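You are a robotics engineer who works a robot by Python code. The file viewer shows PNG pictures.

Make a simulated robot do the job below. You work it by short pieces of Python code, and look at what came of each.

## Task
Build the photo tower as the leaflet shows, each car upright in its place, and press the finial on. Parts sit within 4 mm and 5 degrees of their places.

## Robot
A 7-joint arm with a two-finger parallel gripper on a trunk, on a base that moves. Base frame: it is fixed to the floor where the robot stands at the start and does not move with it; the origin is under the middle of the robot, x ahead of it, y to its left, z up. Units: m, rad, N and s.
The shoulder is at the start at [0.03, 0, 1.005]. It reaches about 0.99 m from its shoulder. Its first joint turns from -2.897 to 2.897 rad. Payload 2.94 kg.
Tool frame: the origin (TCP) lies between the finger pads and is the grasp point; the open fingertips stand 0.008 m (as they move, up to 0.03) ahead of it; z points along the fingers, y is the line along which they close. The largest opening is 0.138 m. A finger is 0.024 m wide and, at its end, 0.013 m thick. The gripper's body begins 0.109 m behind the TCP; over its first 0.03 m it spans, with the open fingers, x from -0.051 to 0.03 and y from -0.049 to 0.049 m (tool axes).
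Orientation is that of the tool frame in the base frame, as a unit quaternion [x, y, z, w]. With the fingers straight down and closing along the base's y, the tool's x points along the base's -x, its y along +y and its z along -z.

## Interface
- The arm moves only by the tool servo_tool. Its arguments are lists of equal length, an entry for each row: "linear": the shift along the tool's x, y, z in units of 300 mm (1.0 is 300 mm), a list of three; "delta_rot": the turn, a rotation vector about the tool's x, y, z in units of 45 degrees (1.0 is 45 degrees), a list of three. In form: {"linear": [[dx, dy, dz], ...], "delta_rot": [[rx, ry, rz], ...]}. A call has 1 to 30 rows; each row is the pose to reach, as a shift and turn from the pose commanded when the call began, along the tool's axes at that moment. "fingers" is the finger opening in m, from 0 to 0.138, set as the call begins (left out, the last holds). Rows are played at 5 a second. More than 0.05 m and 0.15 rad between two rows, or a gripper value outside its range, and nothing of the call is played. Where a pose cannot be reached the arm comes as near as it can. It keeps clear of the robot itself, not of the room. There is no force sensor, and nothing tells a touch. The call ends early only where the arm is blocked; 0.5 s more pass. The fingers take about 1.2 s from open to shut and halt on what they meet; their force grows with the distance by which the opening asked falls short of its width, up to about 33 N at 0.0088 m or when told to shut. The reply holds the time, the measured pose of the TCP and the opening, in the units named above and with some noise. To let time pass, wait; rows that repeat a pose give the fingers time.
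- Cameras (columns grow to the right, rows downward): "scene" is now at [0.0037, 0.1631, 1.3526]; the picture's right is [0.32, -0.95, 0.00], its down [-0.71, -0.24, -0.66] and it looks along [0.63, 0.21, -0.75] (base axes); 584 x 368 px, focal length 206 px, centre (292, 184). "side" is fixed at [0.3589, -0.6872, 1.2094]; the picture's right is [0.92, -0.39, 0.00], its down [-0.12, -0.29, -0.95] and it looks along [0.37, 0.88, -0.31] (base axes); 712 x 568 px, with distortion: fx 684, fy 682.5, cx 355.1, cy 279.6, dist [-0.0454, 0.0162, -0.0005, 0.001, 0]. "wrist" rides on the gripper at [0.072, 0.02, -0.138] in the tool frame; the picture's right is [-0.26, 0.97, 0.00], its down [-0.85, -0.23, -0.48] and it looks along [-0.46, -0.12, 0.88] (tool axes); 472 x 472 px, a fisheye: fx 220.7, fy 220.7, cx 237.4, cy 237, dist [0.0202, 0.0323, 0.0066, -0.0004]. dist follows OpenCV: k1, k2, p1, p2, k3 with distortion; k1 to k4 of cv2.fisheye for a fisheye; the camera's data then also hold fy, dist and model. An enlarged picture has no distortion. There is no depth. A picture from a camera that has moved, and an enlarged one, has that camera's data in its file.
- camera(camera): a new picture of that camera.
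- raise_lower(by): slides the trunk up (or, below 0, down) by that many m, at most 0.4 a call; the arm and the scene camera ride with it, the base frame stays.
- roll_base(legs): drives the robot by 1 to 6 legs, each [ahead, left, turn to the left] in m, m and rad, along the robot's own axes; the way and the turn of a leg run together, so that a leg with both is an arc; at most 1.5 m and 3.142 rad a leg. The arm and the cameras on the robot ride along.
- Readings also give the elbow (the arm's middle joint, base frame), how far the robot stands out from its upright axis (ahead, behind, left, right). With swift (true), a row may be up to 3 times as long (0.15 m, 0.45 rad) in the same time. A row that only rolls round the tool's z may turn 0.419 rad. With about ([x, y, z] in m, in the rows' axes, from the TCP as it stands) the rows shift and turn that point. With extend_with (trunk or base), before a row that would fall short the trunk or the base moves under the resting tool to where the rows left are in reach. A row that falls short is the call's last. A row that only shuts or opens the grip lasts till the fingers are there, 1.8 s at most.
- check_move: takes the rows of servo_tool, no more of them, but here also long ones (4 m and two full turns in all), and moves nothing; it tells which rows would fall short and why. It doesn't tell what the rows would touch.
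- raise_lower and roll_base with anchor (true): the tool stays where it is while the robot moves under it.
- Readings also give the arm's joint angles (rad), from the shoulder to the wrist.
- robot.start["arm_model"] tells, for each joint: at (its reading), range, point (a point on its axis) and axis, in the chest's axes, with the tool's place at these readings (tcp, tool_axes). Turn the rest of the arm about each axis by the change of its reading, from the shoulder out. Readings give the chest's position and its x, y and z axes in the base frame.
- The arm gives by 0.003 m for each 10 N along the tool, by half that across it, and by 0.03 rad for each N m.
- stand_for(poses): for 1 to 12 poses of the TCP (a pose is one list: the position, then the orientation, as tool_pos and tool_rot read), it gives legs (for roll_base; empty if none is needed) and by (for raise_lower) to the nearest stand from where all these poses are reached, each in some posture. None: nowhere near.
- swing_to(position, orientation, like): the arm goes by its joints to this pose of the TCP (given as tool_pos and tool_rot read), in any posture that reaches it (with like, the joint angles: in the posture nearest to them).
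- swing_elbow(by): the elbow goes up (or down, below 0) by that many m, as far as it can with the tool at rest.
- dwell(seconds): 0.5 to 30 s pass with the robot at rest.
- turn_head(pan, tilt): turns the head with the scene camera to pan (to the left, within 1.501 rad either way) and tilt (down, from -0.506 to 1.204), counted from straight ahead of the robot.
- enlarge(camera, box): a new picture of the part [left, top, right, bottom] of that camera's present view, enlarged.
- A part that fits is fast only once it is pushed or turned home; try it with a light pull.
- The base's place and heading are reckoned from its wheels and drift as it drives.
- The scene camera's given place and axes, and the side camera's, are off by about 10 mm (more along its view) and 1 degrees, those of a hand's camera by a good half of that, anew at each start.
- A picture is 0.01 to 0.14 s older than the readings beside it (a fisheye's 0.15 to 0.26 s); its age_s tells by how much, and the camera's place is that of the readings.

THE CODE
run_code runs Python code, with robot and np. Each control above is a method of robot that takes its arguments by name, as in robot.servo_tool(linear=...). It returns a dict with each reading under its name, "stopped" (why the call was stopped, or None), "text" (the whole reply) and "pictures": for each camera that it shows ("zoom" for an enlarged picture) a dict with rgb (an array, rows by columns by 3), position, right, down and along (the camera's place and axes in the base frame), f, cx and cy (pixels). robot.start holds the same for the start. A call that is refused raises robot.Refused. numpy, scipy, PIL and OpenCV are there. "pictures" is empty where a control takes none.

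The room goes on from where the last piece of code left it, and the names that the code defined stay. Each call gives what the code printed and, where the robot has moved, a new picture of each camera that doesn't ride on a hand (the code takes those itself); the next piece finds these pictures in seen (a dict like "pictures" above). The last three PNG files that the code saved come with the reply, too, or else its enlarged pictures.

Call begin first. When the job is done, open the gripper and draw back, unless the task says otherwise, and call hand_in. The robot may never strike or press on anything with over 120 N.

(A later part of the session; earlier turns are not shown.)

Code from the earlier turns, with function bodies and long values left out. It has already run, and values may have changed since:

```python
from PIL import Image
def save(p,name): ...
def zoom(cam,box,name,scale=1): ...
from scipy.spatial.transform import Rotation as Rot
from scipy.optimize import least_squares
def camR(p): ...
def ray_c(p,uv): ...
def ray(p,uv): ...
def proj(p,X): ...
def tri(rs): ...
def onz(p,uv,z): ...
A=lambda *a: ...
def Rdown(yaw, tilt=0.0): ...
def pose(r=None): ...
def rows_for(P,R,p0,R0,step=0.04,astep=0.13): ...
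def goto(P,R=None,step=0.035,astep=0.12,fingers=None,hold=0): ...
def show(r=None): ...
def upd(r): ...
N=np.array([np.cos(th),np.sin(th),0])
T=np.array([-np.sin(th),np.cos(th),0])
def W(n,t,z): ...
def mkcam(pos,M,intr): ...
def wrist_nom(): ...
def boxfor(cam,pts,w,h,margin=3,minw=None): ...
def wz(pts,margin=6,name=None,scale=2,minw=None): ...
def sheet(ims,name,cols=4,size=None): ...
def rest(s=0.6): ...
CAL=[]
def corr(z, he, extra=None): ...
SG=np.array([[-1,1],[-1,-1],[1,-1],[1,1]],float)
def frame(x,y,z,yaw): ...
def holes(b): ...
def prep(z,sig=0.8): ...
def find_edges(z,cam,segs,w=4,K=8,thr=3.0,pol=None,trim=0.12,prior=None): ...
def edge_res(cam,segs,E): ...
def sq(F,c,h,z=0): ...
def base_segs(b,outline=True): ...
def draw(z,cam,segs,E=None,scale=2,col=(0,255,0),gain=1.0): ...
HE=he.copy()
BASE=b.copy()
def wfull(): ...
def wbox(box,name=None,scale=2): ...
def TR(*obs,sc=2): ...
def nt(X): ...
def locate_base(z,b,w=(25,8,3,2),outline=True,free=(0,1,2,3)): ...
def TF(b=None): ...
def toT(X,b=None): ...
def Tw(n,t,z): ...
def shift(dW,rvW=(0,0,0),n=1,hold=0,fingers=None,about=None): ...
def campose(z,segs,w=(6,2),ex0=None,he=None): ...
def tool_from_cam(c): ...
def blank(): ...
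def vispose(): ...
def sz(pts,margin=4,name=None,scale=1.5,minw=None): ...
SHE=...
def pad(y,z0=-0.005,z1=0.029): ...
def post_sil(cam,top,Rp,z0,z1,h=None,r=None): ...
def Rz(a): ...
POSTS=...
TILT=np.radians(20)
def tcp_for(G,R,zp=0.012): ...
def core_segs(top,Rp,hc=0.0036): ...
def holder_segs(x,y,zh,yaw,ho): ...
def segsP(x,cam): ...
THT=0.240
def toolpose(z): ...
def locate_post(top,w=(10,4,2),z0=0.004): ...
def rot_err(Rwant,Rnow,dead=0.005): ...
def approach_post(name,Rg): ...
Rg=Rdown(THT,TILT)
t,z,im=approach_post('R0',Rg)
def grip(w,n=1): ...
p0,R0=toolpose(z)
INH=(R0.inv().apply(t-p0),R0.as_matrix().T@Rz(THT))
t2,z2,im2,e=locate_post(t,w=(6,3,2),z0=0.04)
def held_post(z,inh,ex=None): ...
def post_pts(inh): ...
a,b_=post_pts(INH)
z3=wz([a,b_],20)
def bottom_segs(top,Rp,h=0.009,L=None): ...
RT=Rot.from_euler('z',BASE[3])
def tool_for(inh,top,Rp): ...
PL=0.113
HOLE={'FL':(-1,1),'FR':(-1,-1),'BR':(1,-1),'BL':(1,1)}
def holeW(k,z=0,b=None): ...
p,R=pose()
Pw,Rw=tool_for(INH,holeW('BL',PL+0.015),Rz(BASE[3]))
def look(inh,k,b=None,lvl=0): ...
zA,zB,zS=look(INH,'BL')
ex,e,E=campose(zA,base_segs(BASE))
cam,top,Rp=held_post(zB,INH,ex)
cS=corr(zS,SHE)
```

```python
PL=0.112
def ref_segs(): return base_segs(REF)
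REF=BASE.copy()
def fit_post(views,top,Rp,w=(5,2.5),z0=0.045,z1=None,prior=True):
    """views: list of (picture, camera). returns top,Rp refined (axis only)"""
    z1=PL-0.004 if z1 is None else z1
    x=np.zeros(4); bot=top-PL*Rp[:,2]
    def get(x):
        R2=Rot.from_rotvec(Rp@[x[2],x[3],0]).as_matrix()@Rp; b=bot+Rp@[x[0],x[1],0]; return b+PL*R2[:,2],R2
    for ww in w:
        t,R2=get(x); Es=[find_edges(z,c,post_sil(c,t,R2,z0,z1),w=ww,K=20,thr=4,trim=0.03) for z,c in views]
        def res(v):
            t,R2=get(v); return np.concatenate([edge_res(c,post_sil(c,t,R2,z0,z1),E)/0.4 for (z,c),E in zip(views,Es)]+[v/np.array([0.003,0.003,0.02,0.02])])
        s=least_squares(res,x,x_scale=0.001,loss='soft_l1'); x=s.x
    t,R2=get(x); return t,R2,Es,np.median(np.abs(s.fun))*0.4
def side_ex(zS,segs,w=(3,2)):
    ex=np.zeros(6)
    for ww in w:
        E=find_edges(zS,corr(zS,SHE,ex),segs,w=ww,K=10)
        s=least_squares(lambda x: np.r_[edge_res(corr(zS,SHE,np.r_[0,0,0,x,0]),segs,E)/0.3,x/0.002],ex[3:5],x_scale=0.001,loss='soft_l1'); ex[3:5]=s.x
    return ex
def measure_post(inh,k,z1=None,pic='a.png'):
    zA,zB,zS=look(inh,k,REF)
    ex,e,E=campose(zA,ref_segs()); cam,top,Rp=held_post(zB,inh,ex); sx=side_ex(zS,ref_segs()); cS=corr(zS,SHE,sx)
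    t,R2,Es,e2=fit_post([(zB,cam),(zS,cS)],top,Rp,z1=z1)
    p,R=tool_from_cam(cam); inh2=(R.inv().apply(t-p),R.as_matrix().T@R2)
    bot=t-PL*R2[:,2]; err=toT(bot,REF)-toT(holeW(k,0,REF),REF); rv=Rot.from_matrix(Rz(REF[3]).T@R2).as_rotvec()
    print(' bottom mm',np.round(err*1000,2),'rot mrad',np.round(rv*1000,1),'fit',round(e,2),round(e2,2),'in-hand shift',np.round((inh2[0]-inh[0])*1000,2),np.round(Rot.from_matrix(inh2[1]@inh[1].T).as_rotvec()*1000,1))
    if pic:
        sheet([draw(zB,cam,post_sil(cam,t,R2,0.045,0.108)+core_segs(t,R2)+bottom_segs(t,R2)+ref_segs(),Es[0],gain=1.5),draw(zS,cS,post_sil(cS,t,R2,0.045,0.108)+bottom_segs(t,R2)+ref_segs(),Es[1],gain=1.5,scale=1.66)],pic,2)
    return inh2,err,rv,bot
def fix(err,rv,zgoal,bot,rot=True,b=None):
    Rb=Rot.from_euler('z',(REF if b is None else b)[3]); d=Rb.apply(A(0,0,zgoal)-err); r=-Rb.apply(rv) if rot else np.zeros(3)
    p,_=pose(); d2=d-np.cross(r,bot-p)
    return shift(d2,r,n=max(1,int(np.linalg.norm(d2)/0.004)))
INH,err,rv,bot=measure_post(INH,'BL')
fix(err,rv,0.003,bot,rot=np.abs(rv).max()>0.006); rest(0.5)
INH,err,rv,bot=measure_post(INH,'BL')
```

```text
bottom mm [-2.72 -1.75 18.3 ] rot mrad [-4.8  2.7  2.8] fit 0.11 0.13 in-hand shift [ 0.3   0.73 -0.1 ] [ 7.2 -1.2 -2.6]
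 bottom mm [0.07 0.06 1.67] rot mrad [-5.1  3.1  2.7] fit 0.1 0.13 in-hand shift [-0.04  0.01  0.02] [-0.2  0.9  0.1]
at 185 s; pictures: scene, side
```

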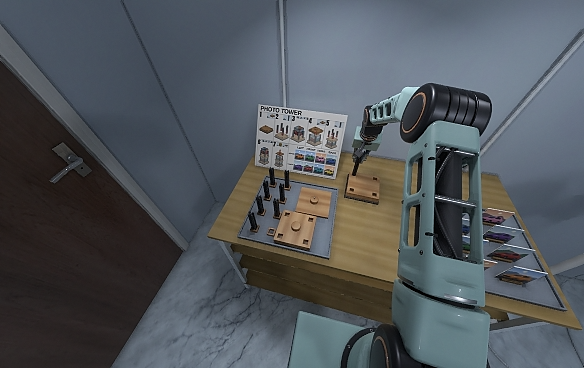

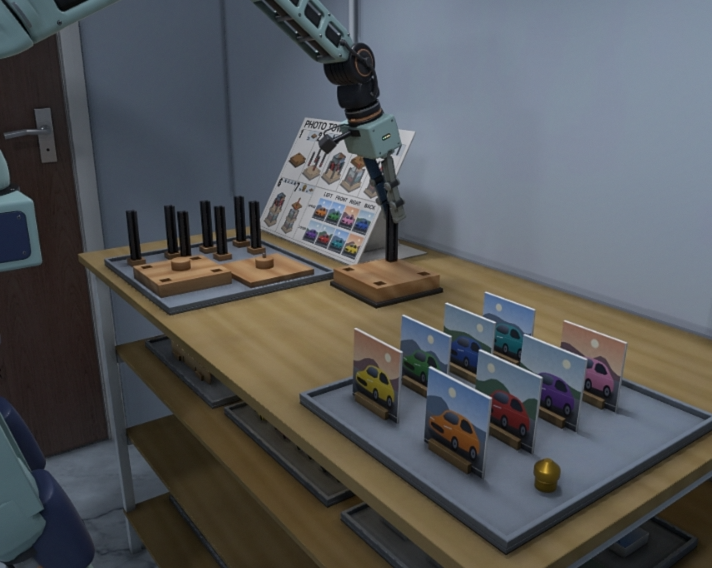

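```python
def sheet(ims,name,cols=4,size=None):
    ims=[Image.fromarray(i['rgb']) if isinstance(i,dict) else (Image.fromarray(i) if isinstance(i,np.ndarray) else i) for i in ims]
    if size: ims=[i.resize((int(i.width*size/i.height),size),Image.LANCZOS) for i in ims]
    rows=[ims[i:i+cols] for i in range(0,len(ims),cols)]
    Wd=max(sum(i.width for i in r) for r in rows); H=sum(max(i.height for i in r) for r in rows)
    S=Image.new('RGB',(Wd,H)); y=0
    for r in rows:
        x=0
        for i in r: S.paste(i,(x,y)); x+=i.width
        y+=max(i.height for i in r)
    k=min(1,1800/Wd,1800/H)
    if k<1: S=S.resize((int(Wd*k),int(H*k)),Image.LANCZOS)
    S.save(name)
shift(A(0,0,-0.004),n=4); rest(0.5)
INH,err,rv,bot=measure_post(INH,'BL',z1=0.1)
```

```text
bottom mm [-0.06 -0.03 -2.91] rot mrad [-5.8  3.4  2.7] fit 0.09 0.17 in-hand shift [-0.09  0.    0.03] [ 0.5  0.4 -0.2]
at 186 s; pictures: scene, side, a.png
```

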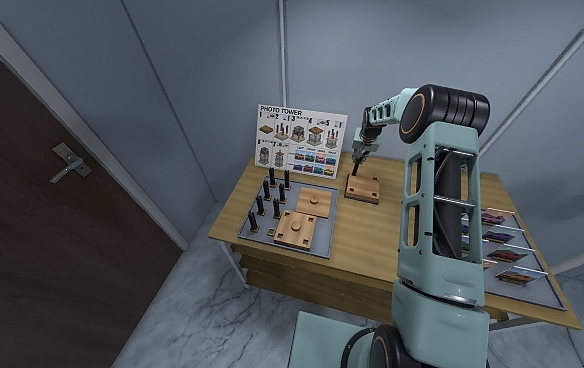

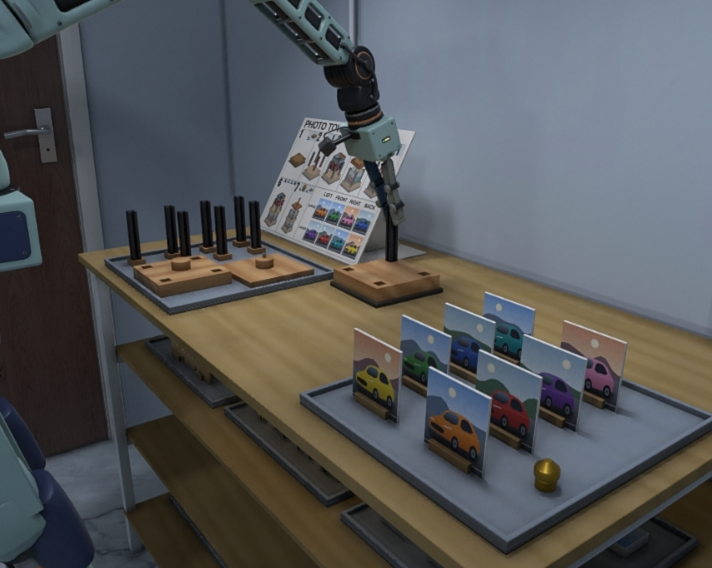

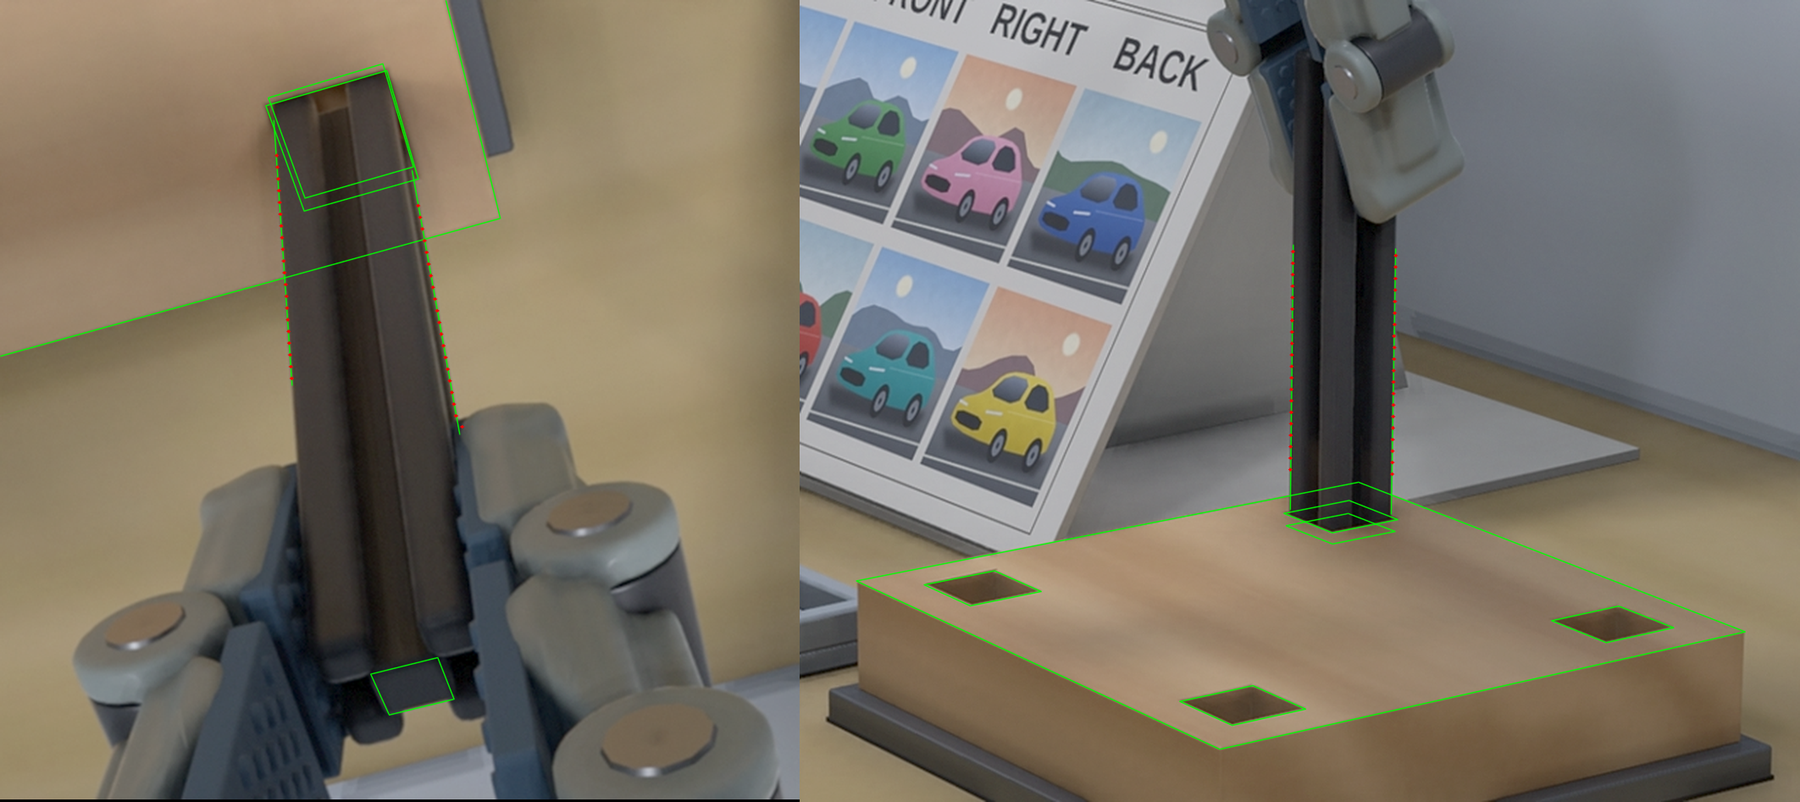

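```python
zprev=err[2]
for i in range(8):
    shift(A(0,0,-0.003),n=3); rest(0.5)
    INH,err,rv,bot=measure_post(INH,'BL',z1=0.085)
    if zprev-err[2]<0.0016: break
    zprev=err[2]
```

```text
bottom mm [ 0.47 -0.38 -5.34] rot mrad [-9.4  0.8  2.8] fit 0.1 0.11 in-hand shift [ 0.04  0.02 -0.01] [-0.1 -0.8  0. ]
 bottom mm [ 0.48 -0.37 -8.6 ] rot mrad [-6.8  2.   3. ] fit 0.1 0.1 in-hand shift [-0.07 -0.01  0.02] [-0.3  0.7  0.1]
 bottom mm [  0.45  -0.4  -10.92] rot mrad [-8.9  1.8  2.9] fit 0.09 0.14 in-hand shift [ 0.03 -0.01 -0.01] [ 0.   0.1 -0. ]
 bottom mm [  0.34  -0.51 -15.07] rot mrad [-12.3   6.9   2.7] fit 0.11 0.12 in-hand shift [-0.1   0.01  0.04] [-0.2  1.   0.1]
 bottom mm [  0.43  -0.49 -15.35] rot mrad [-10.1   0.3   2.7] fit 0.11 0.12 in-hand shift [ 0.05 -0.   -0.02] [-0.1 -0.4  0. ]
at 194 s; pictures: scene, side, a.png
```

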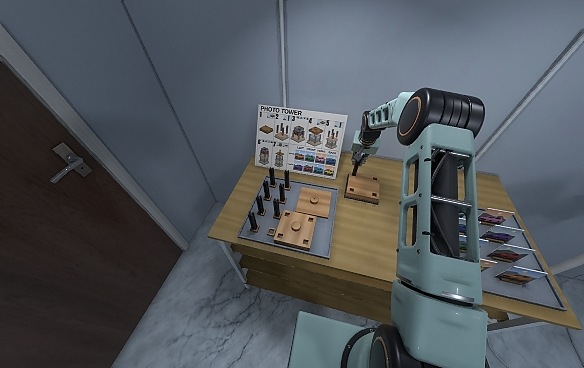

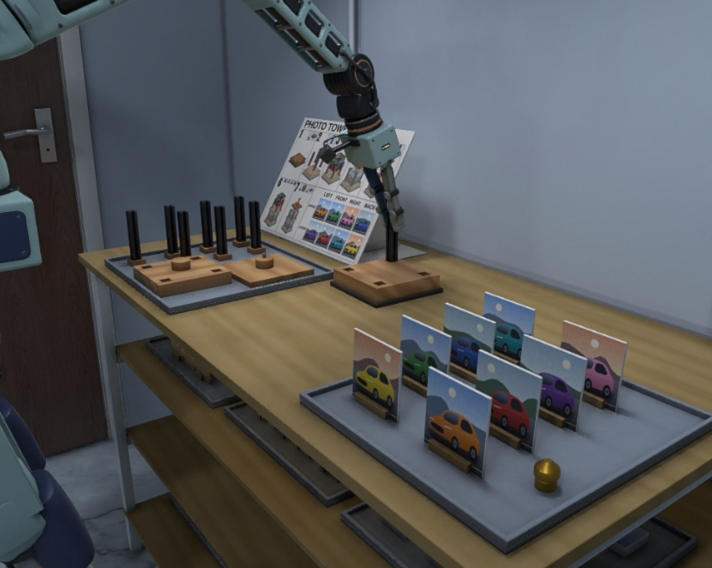

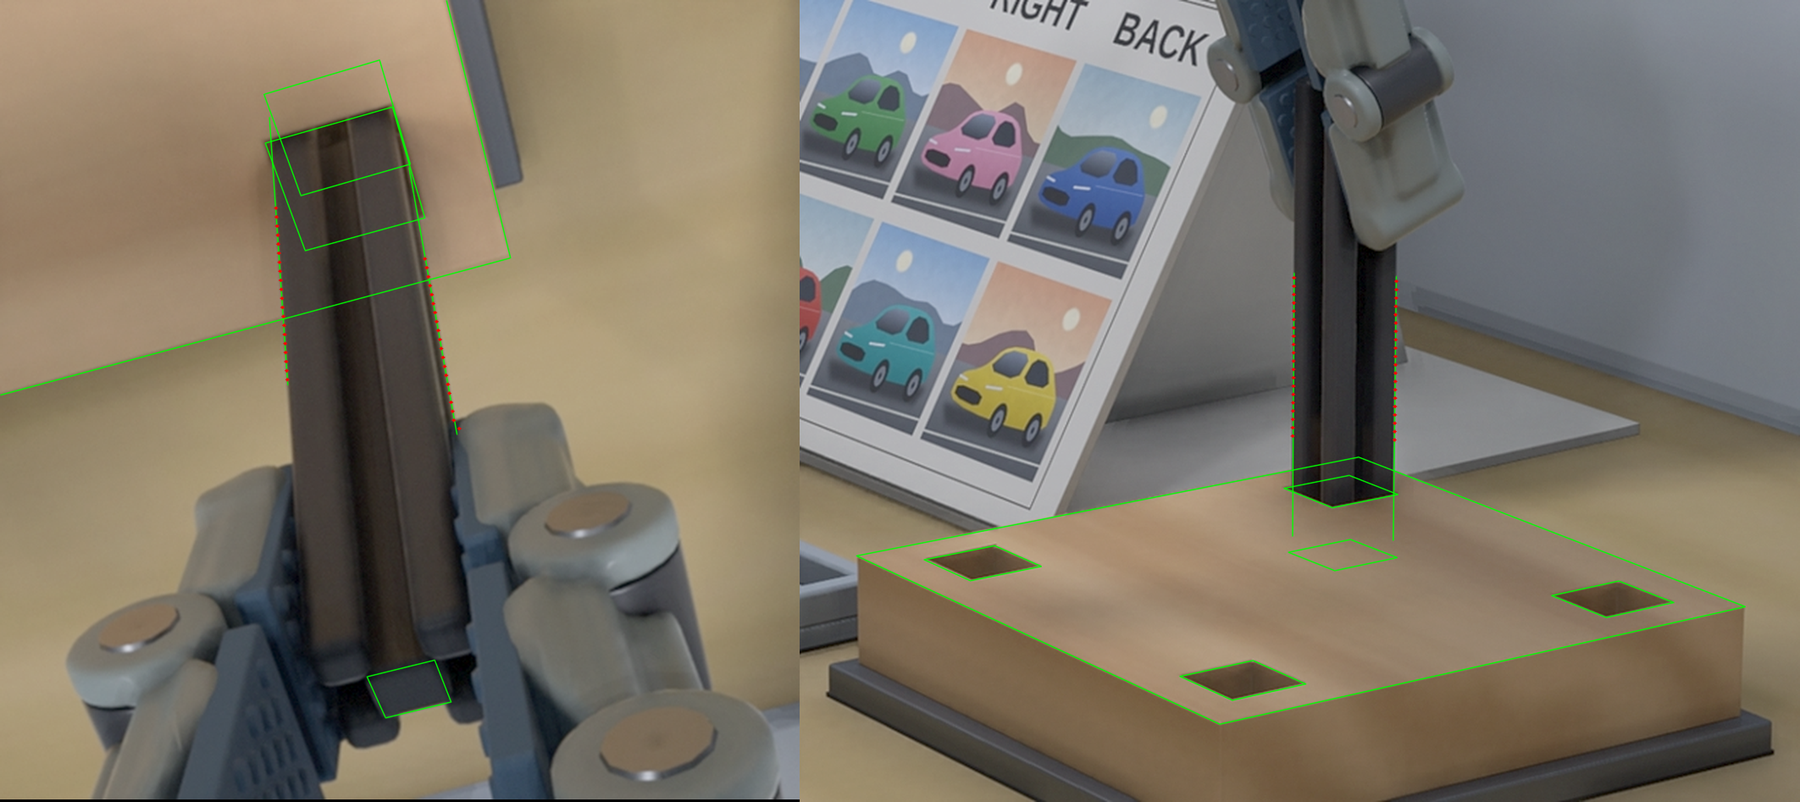

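```python
zz=CAL[7]; ex,e,E=campose(zz,base_segs(BASE)); cam=corr(zz,HE,ex)
def floor_segs(d):
    F=TF(); a=sq(F,SG[0]*BASE[4],BASE[5],-d); b=sq(F,SG[1]*BASE[4],BASE[5],-d); return [a[2],a[3],b[1],b[2]]
d=0.015
for ww in (4,2):
    E=find_edges(zz,cam,floor_segs(d),w=ww,trim=0.3); d=least_squares(lambda v: edge_res(cam,floor_segs(v[0]),E),[d],x_scale=0.001,loss='soft_l1',f_scale=0.3).x[0]
print('hole depth',d)
Image.fromarray(draw(zz,cam,floor_segs(d),E)).save('b.png')
for dz in (-0.002,0.004,0.002):
    shift(A(0,0,dz),n=3); rest(0.5); INH,err,rv,bot=measure_post(INH,'BL',z1=0.085)
```

```text
hole depth 0.016244950103949322
 bottom mm [  0.44  -0.5  -15.37] rot mrad [-7.1  3.1  3.1] fit 0.12 0.11 in-hand shift [-0.03 -0.01  0.01] [-0.3  0.3  0.1]
 bottom mm [  0.4   -0.5  -15.28] rot mrad [-7.   4.3  3.1] fit 0.11 0.1 in-hand shift [ 0.05  0.03 -0.02] [ 0.1 -0.1 -0. ]
 bottom mm [  0.    -0.44 -14.09] rot mrad [-6.6  1.8  2.9] fit 0.09 0.1 in-hand shift [-0.08 -0.05  0.03] [-0.7  1.   0.3]
at 197 s; pictures: scene, side, b.png, a.png
```

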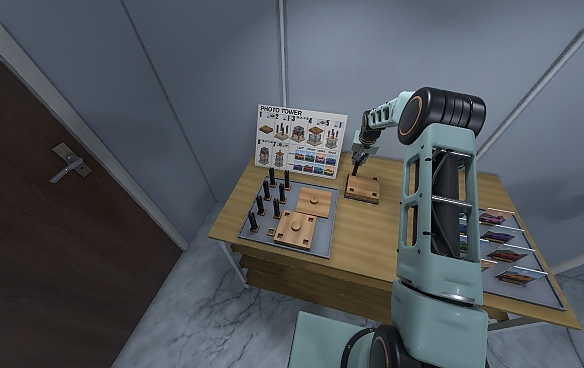

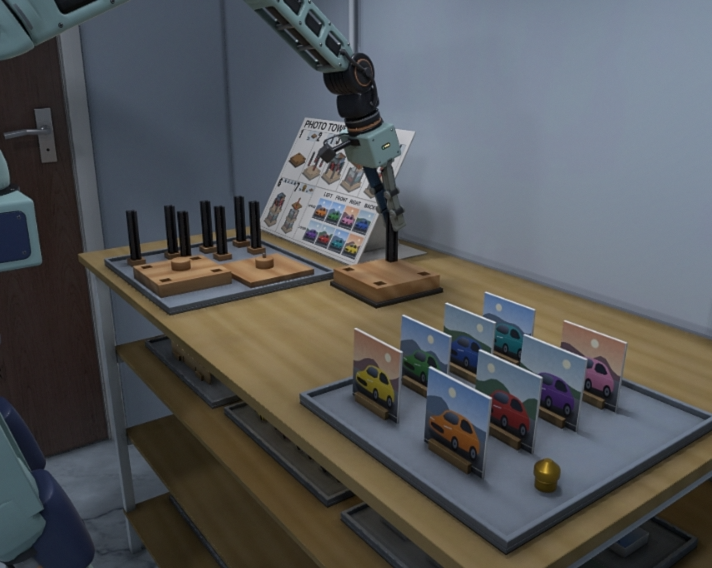

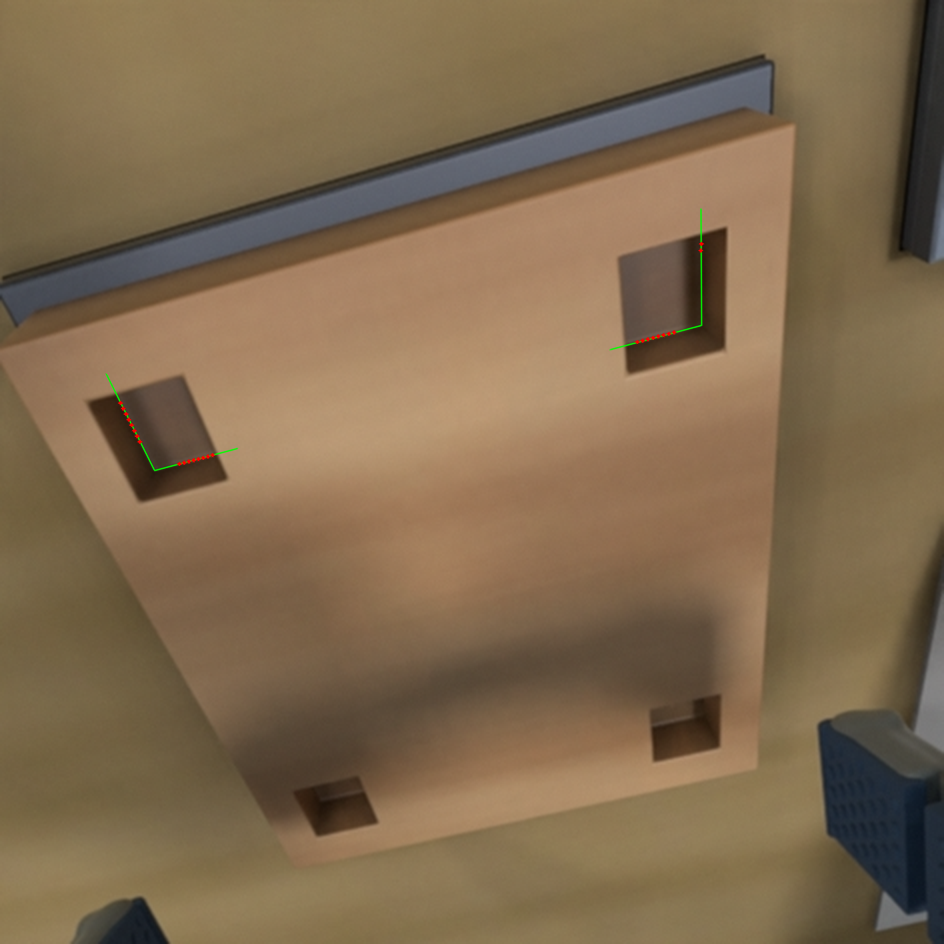

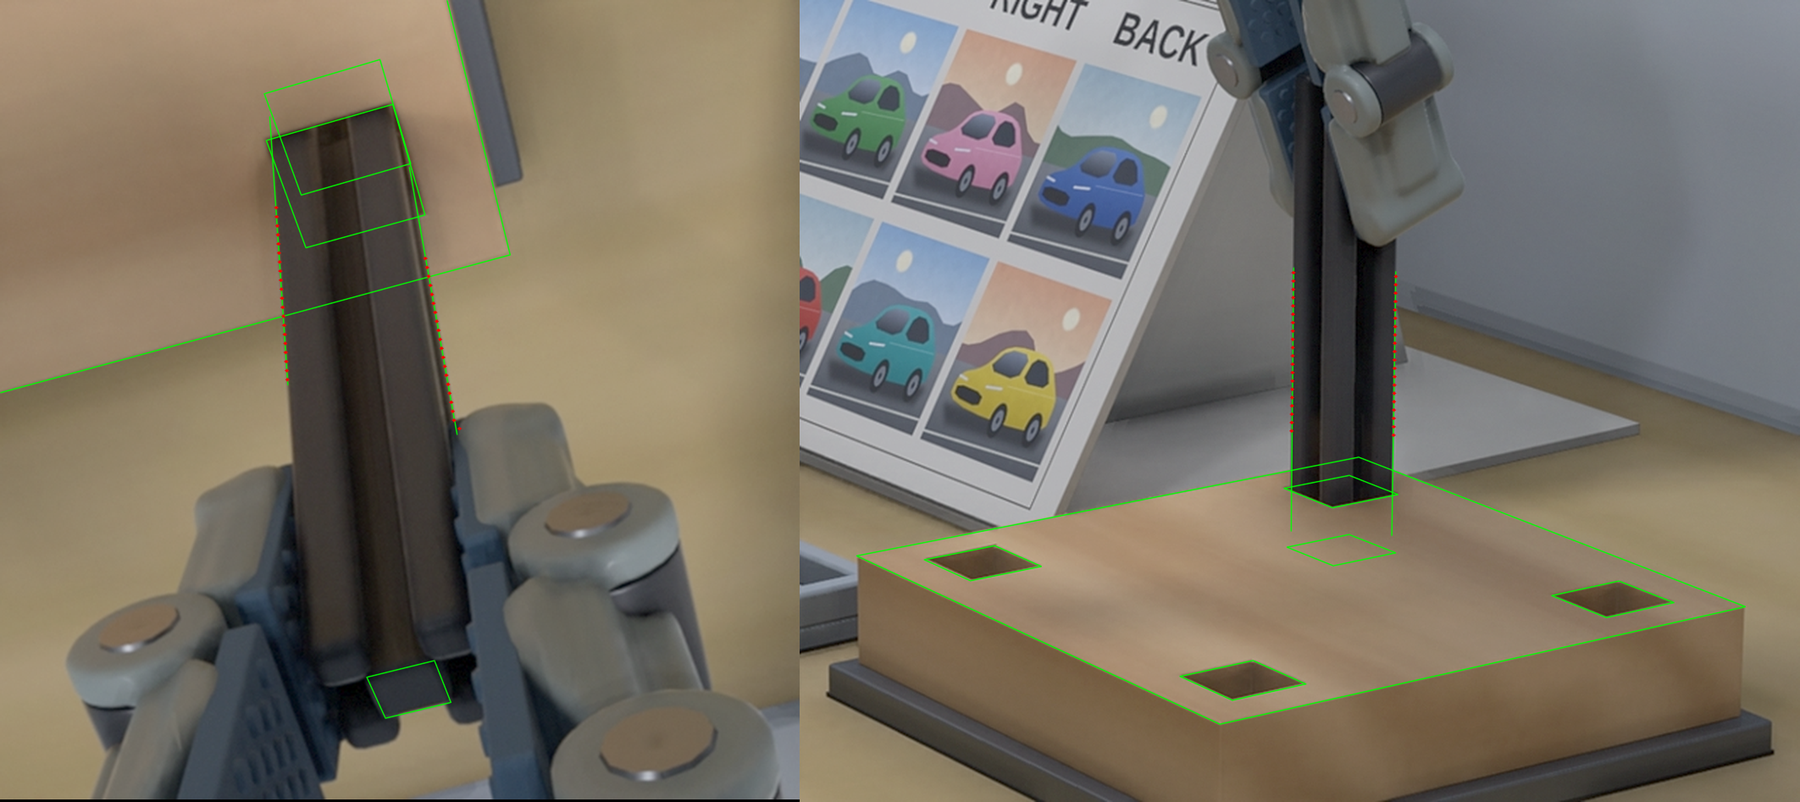

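```python
PL=0.1126
shift(RT.apply([0,0.0005,-0.002]),n=2); rest(0.5); INH,err,rv,bot=measure_post(INH,'BL',z1=0.085,pic=None)
grip(0.04); rest(0.5)
shift(A(0,0,0.05),n=4); rest(0.5); show()
def check_post(k,pic='a.png'):
    top=holeW(k,PL-0.016,REF); Rp=Rz(REF[3]); bp=TF(REF)(np.c_[SG*0.07,np.zeros(4)])
    zA=wz(bp,3); zB=wz([top,holeW(k,0,REF)],14); zS=sz([top]+list(bp),3)
    ex,e,E=campose(zA,ref_segs()); cam=corr(zB,HE,ex); cS=corr(zS,SHE,side_ex(zS,ref_segs()))
    t,R2,Es,e2=fit_post([(zB,cam),(zS,cS)],top,Rp,z0=0.004,z1=0.09)
    print(' standing',k,'top mm',np.round((toT(t,REF)-toT(top,REF))*1000,2),'rot',np.round(Rot.from_matrix(Rp.T@R2).as_rotvec()*1000,1),round(e2,2))
    if pic: sheet([draw(zB,cam,post_sil(cam,t,R2,0.004,0.09)+core_segs(t,R2)+ref_segs(),Es[0],gain=1.5),draw(zS,cS,post_sil(cS,t,R2,0.004,0.09)+core_segs(t,R2)+ref_segs(),Es[1],gain=1.5,scale=1.66)],pic,2)
    return t
check_post('BL')
```

```text
bottom mm [ -0.07  -0.42 -15.66] rot mrad [-8.4  1.6  2.9] fit 0.09 0.13 in-hand shift [ 0.08  0.01 -0.03] [ 0.1 -1.  -0.1]
t 201.4 pos [0.9174 0.4613 0.9761] q [-0.098, 0.979, 0.018, 0.175] w 0.0401 J [0.033, 0.946, 0.152, 1.189, -0.251, 0.672, 0.262] base [0.2011, 0.2458, 0.255] chest z 1.2028
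 standing BL top mm [-0.13 -0.07 -0.  ] rot [-2.1 -0.3 -0. ] 0.16
at 201 s; pictures: scene, side, a.png
```

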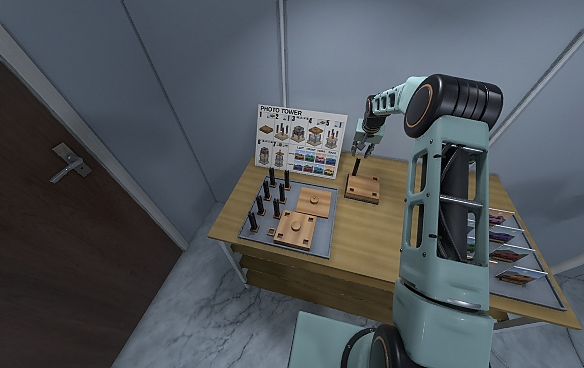

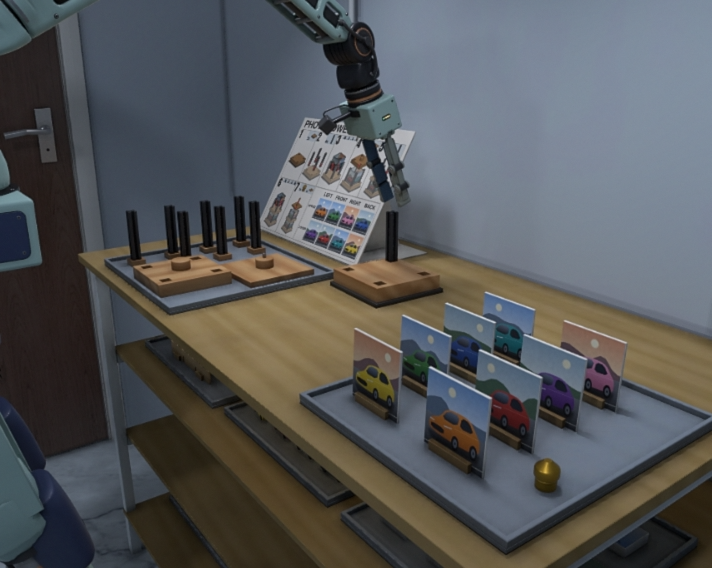

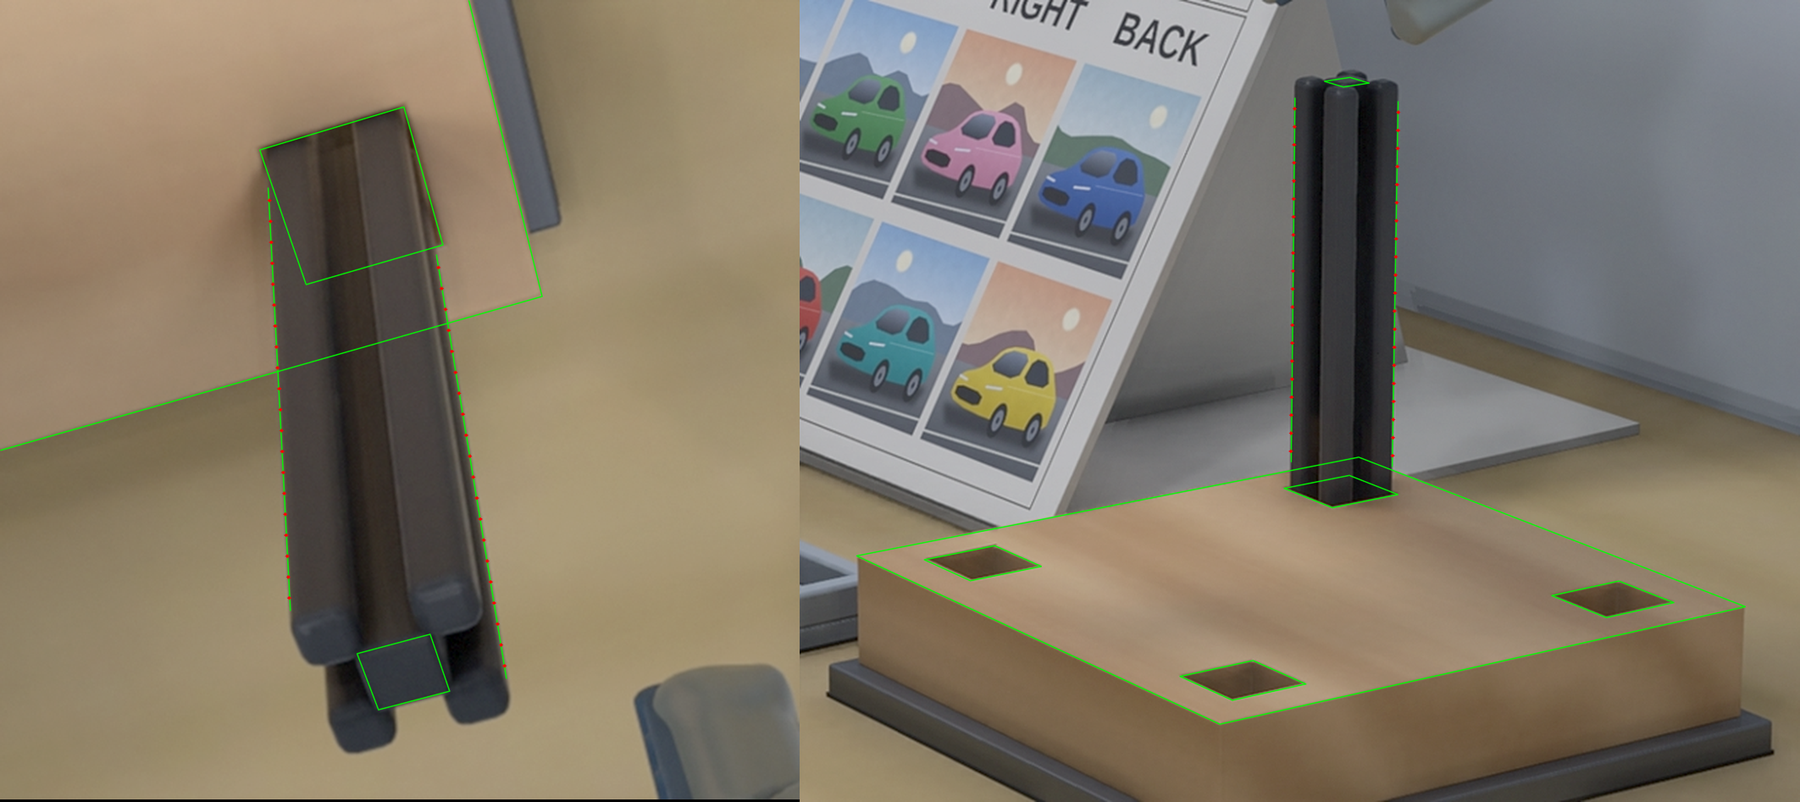

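```python
OCC={}   # name -> (centre, R, half)
def occluded(o,X,boxes):
    for c,Rm,h in boxes:
        a=Rm.T@(o-c); d=Rm.T@(X-o); L=np.linalg.norm(d)
        with np.errstate(divide='ignore',invalid='ignore'):
            t1=(-h-a)/d; t2=(h-a)/d
        lo=np.max(np.minimum(t1,t2)); hi=np.min(np.maximum(t1,t2))
        if lo<hi and lo<1 and hi>0: return True
    return False
_fe=find_edges
def find_edges_occ(z,cam,segs,boxes,**kw):
    E=_fe(z,cam,segs,**kw); o=np.array(cam['position']); out=[]
    for i,q in E:
        a,b=segs[i]; _,d=ray(cam,q); u=(b-a)/np.linalg.norm(b-a)
        M=np.array([[1,-d@u],[d@u,-1]]); rhs=np.array([(a-o)@d,(a-o)@u]); s,t=np.linalg.solve(M,rhs)
        if not occluded(o,a+t*u,boxes): out.append((i,q))
    return out
def campose(z,segs,w=(7,3,2),ex0=None,he=None,boxes=None):
    ex=np.zeros(6) if ex0 is None else ex0.copy(); he=HE if he is None else he
    boxes=list(OCC.values()) if boxes is None else boxes
    for ww in w:
        E=find_edges_occ(z,corr(z,he,ex),segs,boxes,w=ww,K=10)
        s=least_squares(lambda x: np.r_[edge_res(corr(z,he,x),segs,E),0.3*x/np.r_[[0.002]*3,[0.004]*3]],ex,x_scale=0.001,loss='cauchy' if ww<4 else 'soft_l1',f_scale=0.3); ex=s.x
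    return ex,np.median(np.abs(s.fun)),E
def post_box(top,Rp,m=0.001): return (top-Rp[:,2]*PL/2,Rp,A(0.009+m,0.009+m,PL/2+m))
OCC['BL0']=post_box(holeW('BL',PL-0.016),Rz(BASE[3]))
YOFF=0.0007
def tcp_for(G,R,zp=0.012): return np.array(G)-R.apply([0,YOFF,zp])
def pick_post(name):
    Rg=Rdown(THT,TILT); G=POSTS[name]-[0,0,0.017]
    goto(tcp_for(G,Rg)+[0,0,0.13],Rg,fingers=0.04); goto(tcp_for(G,Rg)+[0,0,0.05],Rg,step=0.02); rest(0.5)
    t,z,im=approach_post(name,Rg)
    assert np.linalg.norm(t-POSTS[name])<0.004
    p0,R0=toolpose(z); inh=(R0.inv().apply(t-p0),R0.as_matrix().T@Rz(THT))
    grip(0.0); r=rest(0.5); print('width',r['gripper_width']); assert 0.016<r['gripper_width']<0.02
    shift(A(0,0,0.02),n=6); shift(A(0,0,0.03),n=3); rest(0.5)
    a,b_=post_pts(inh); z3=wz([a,b_],20); cam,top,Rp=held_post(z3,inh)
    sheet([im,draw(z3,cam,post_sil(cam,top,Rp,0.04,0.108)+core_segs(top,Rp)+bottom_segs(top,Rp),gain=1.5)],'b.png',2,size=600)
    return inh
def bring_post(inh,k,via,lift=0.075):
    p,R=pose(); goto(p+[0,0,lift])
    Pw,Rw=tool_for(inh,holeW(k,PL+0.015,REF),Rz(REF[3]))
    for v in via: goto(v,Rw)
    goto(Pw+[0,0,0.03],Rw); goto(Pw,Rw,step=0.015); rest(0.5); show()
    inh,err,rv,bot=measure_post(inh,k)
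    return inh,err,rv,bot
shift(A(0,0,0.04),n=2); goto(W(0.76,0.27,1.04),Rdown(THT,TILT))
INH=pick_post('L0')
INH,err,rv,bot=bring_post(INH,'BR',[W(0.76,0.25,1.05),W(0.88,0.13,1.03)],lift=0.085)
```

```text
seen [0.6303 0.5938 0.92  ] 0.48154039466290577 to go [  2.6   2.3 -46.5]
err [ 0.33  0.17 -0.49] [ 2.8 -2.9 -1.1] 0.57
width 0.018
t 223.7 pos [0.9324 0.3603 0.9585] q [-0.096, 0.981, 0.016, 0.169] w 0.018 J [0.178, 0.956, 0.117, 1.218, -0.127, 0.632, 0.026] base [0.2011, 0.2458, 0.255] chest z 1.2029
 bottom mm [-4.47 -1.68 16.41] rot mrad [ 7.3  4.8 -2.9] fit 0.12 0.08 in-hand shift [ 1.37 -0.25 -0.49] [-4.5 -1.4  1.6]
at 224 s; pictures: scene, side, b.png, a.png
```

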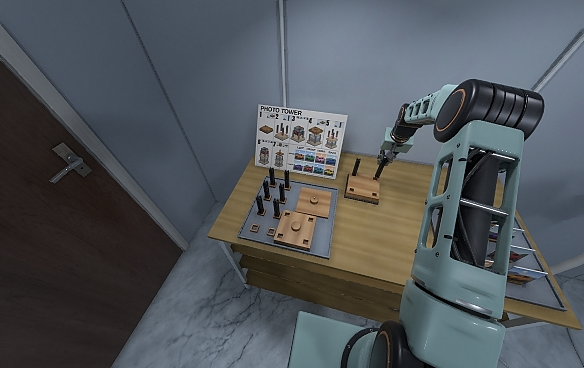

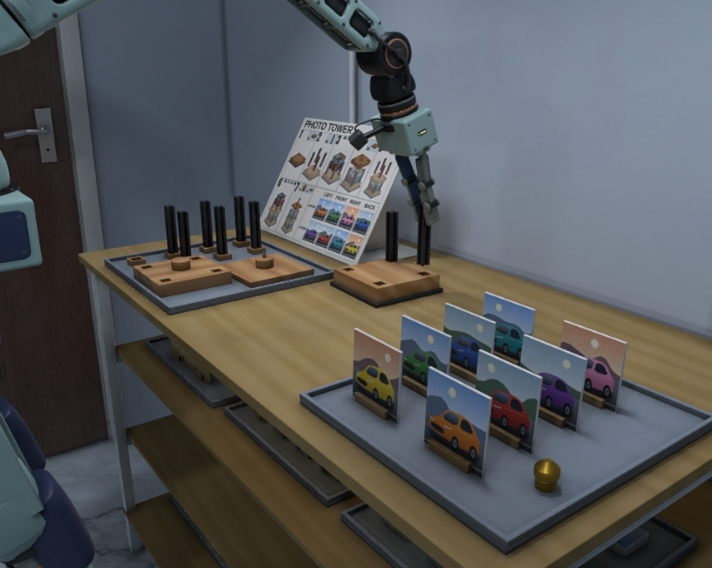

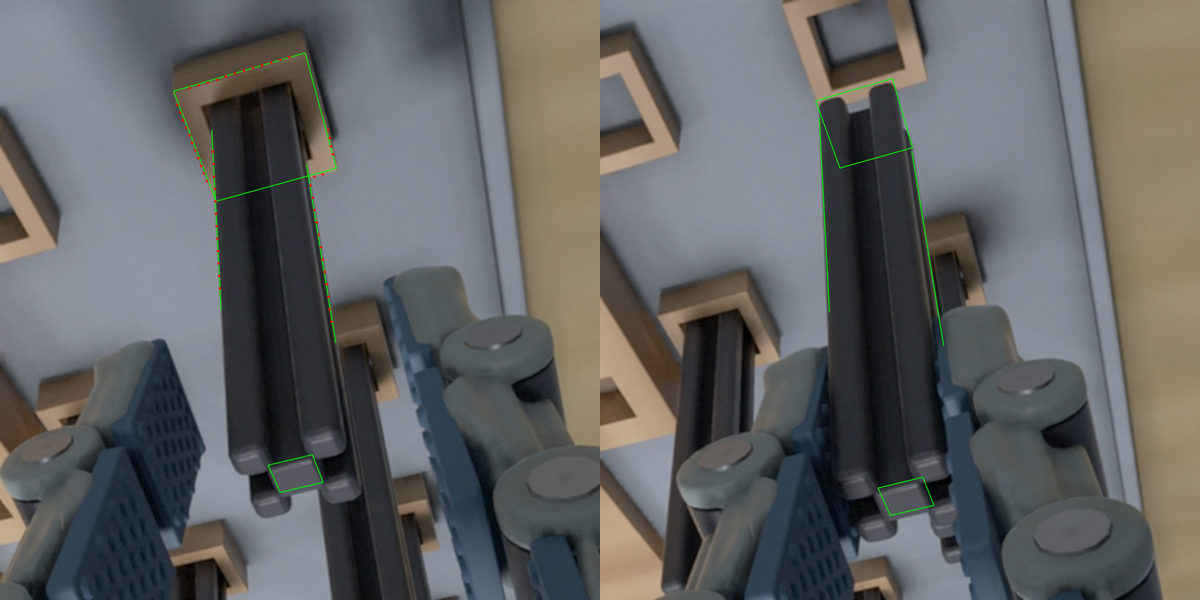

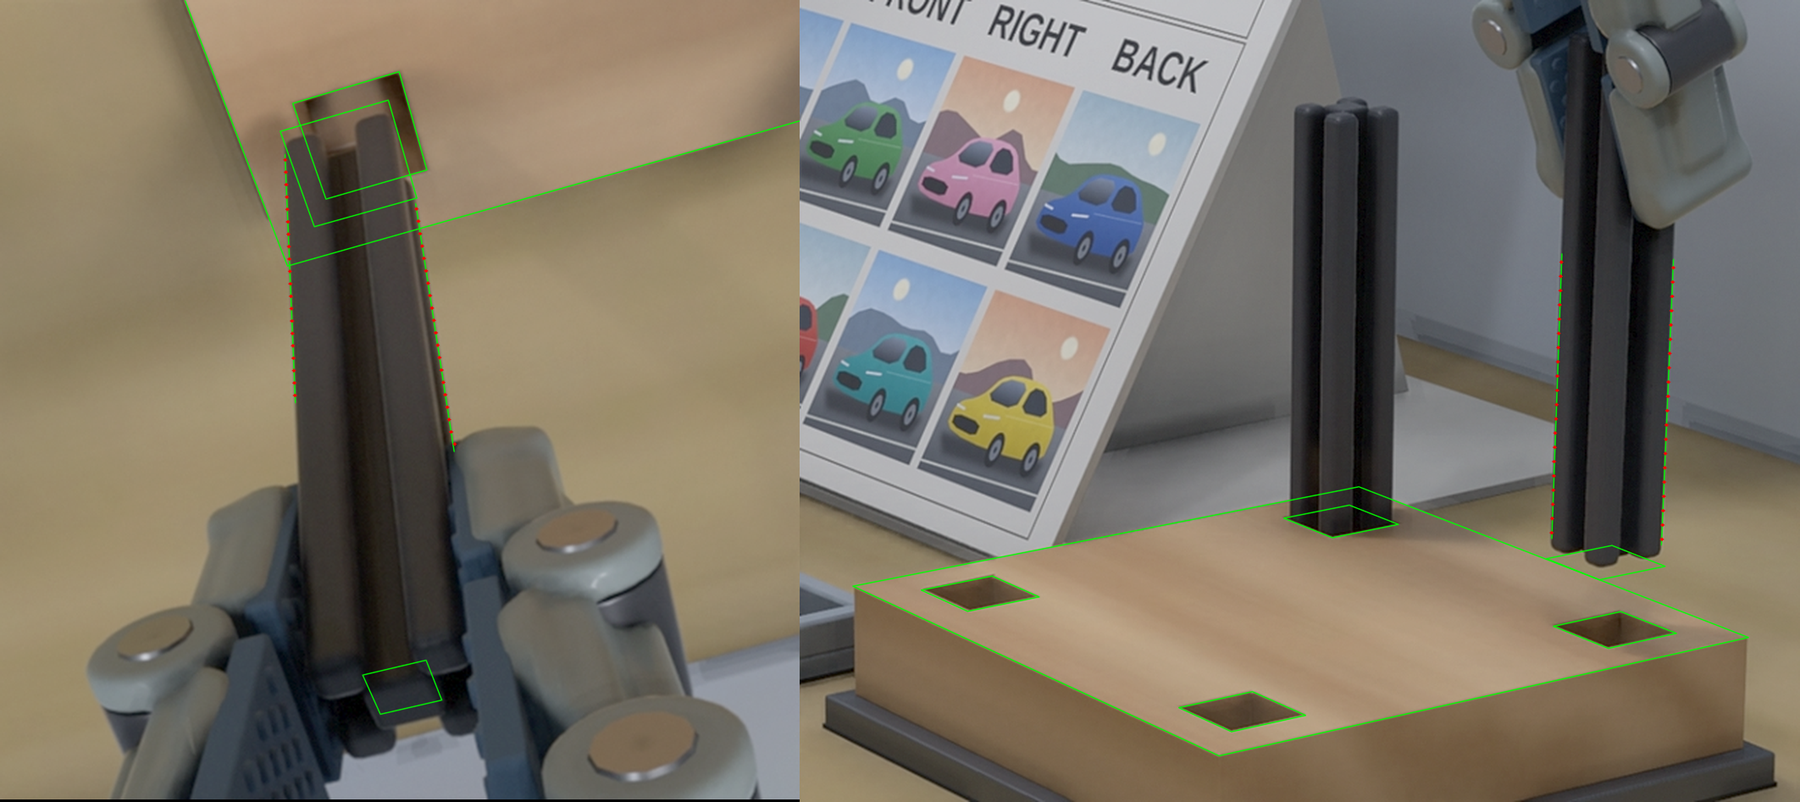

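```python
def foot_segs(cam,top,Rp,r=0.0015):
    c=Rp.T@(np.array(cam['position'])-top); ctr=A(-0.009+r,0,-PL+r); v=ctr-c; v[1]=0; v/=np.linalg.norm(v)
    nn=A(v[2],0,-v[0]); nn=nn if nn[0]<0 else -nn; q=ctr+r*nn
    return [(top+Rp@(q+[0,a,0]),top+Rp@(q+[0,b,0])) for a,b in ((0.0045,0.0075),(-0.0075,-0.0045))]
def fit_foot(z,cam,top,Rp,w=(12,4)):
    d=0
    for ww in w:
        f=lambda d: foot_segs(cam,top+d*Rp[:,2],Rp)
        E=_fe(z,cam,f(d),w=ww,K=4,thr=4,trim=0.1,pol=None)
        if len(E)<4: return 0.0,9
        s=least_squares(lambda v: edge_res(cam,f(v[0]),E),[d],x_scale=0.001,loss='soft_l1',f_scale=0.3); d=s.x[0]
    return d,np.median(np.abs(s.fun))
def measure_post(inh,k,z1=None,pic='a.png',foot=False):
    zA,zB,zS=look(inh,k,REF)
    _,top,Rp=held_post(zB,inh); boxes=list(OCC.values())+[post_box(top,Rp,0.0025)]
    ex,e,E=campose(zA,ref_segs(),boxes=boxes); cam,top,Rp=held_post(zB,inh,ex); sx=side_ex(zS,ref_segs()); cS=corr(zS,SHE,sx)
    t,R2,Es,e2=fit_post([(zB,cam),(zS,cS)],top,Rp,z1=z1,w=(8,4,2.5) if foot else (4,2.5))
    if foot:
        d,e3=fit_foot(zB,cam,t,R2); print(' foot',round(d*1000,2),round(e3,2))
        if e3<0.6: t=t+d*R2[:,2]
    p,R=tool_from_cam(cam); inh2=(R.inv().apply(t-p),R.as_matrix().T@R2)
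    bot=t-PL*R2[:,2]; err=toT(bot,REF)-toT(holeW(k,0,REF),REF); rv=Rot.from_matrix(Rz(REF[3]).T@R2).as_rotvec()
    print(' bottom mm',np.round(err*1000,2),'rot mrad',np.round(rv*1000,1),'fit',round(e,2),round(e2,2),'in-hand shift',np.round((inh2[0]-inh[0])*1000,2),np.round(Rot.from_matrix(inh2[1]@inh[1].T).as_rotvec()*1000,1))
    if pic:
        sheet([draw(zB,cam,post_sil(cam,t,R2,0.045,0.108)+core_segs(t,R2)+foot_segs(cam,t,R2)+ref_segs(),Es[0],gain=1.5),draw(zS,cS,post_sil(cS,t,R2,0.045,0.108)+bottom_segs(t,R2)+ref_segs(),Es[1],gain=1.5,scale=1.66)],pic,2)
    return inh2,err,rv,bot
# the post in the hand is longer than PL by at most a millimetre; bring it to 8 mm first
fix(err,rv,0.008,bot,rot=np.abs(rv).max()>0.006); rest(0.5)
INH,err,rv,bot=measure_post(INH,'BR',foot=True)
```

```text
foot 2.15 0.83
 bottom mm [0.67 0.3  8.59] rot mrad [ 0.   1.1 -2.8] fit 0.1 0.1 in-hand shift [ 0.16  0.05 -0.06] [ 0.6 -1.2 -0.2]
at 225 s; pictures: scene, side, a.png
```

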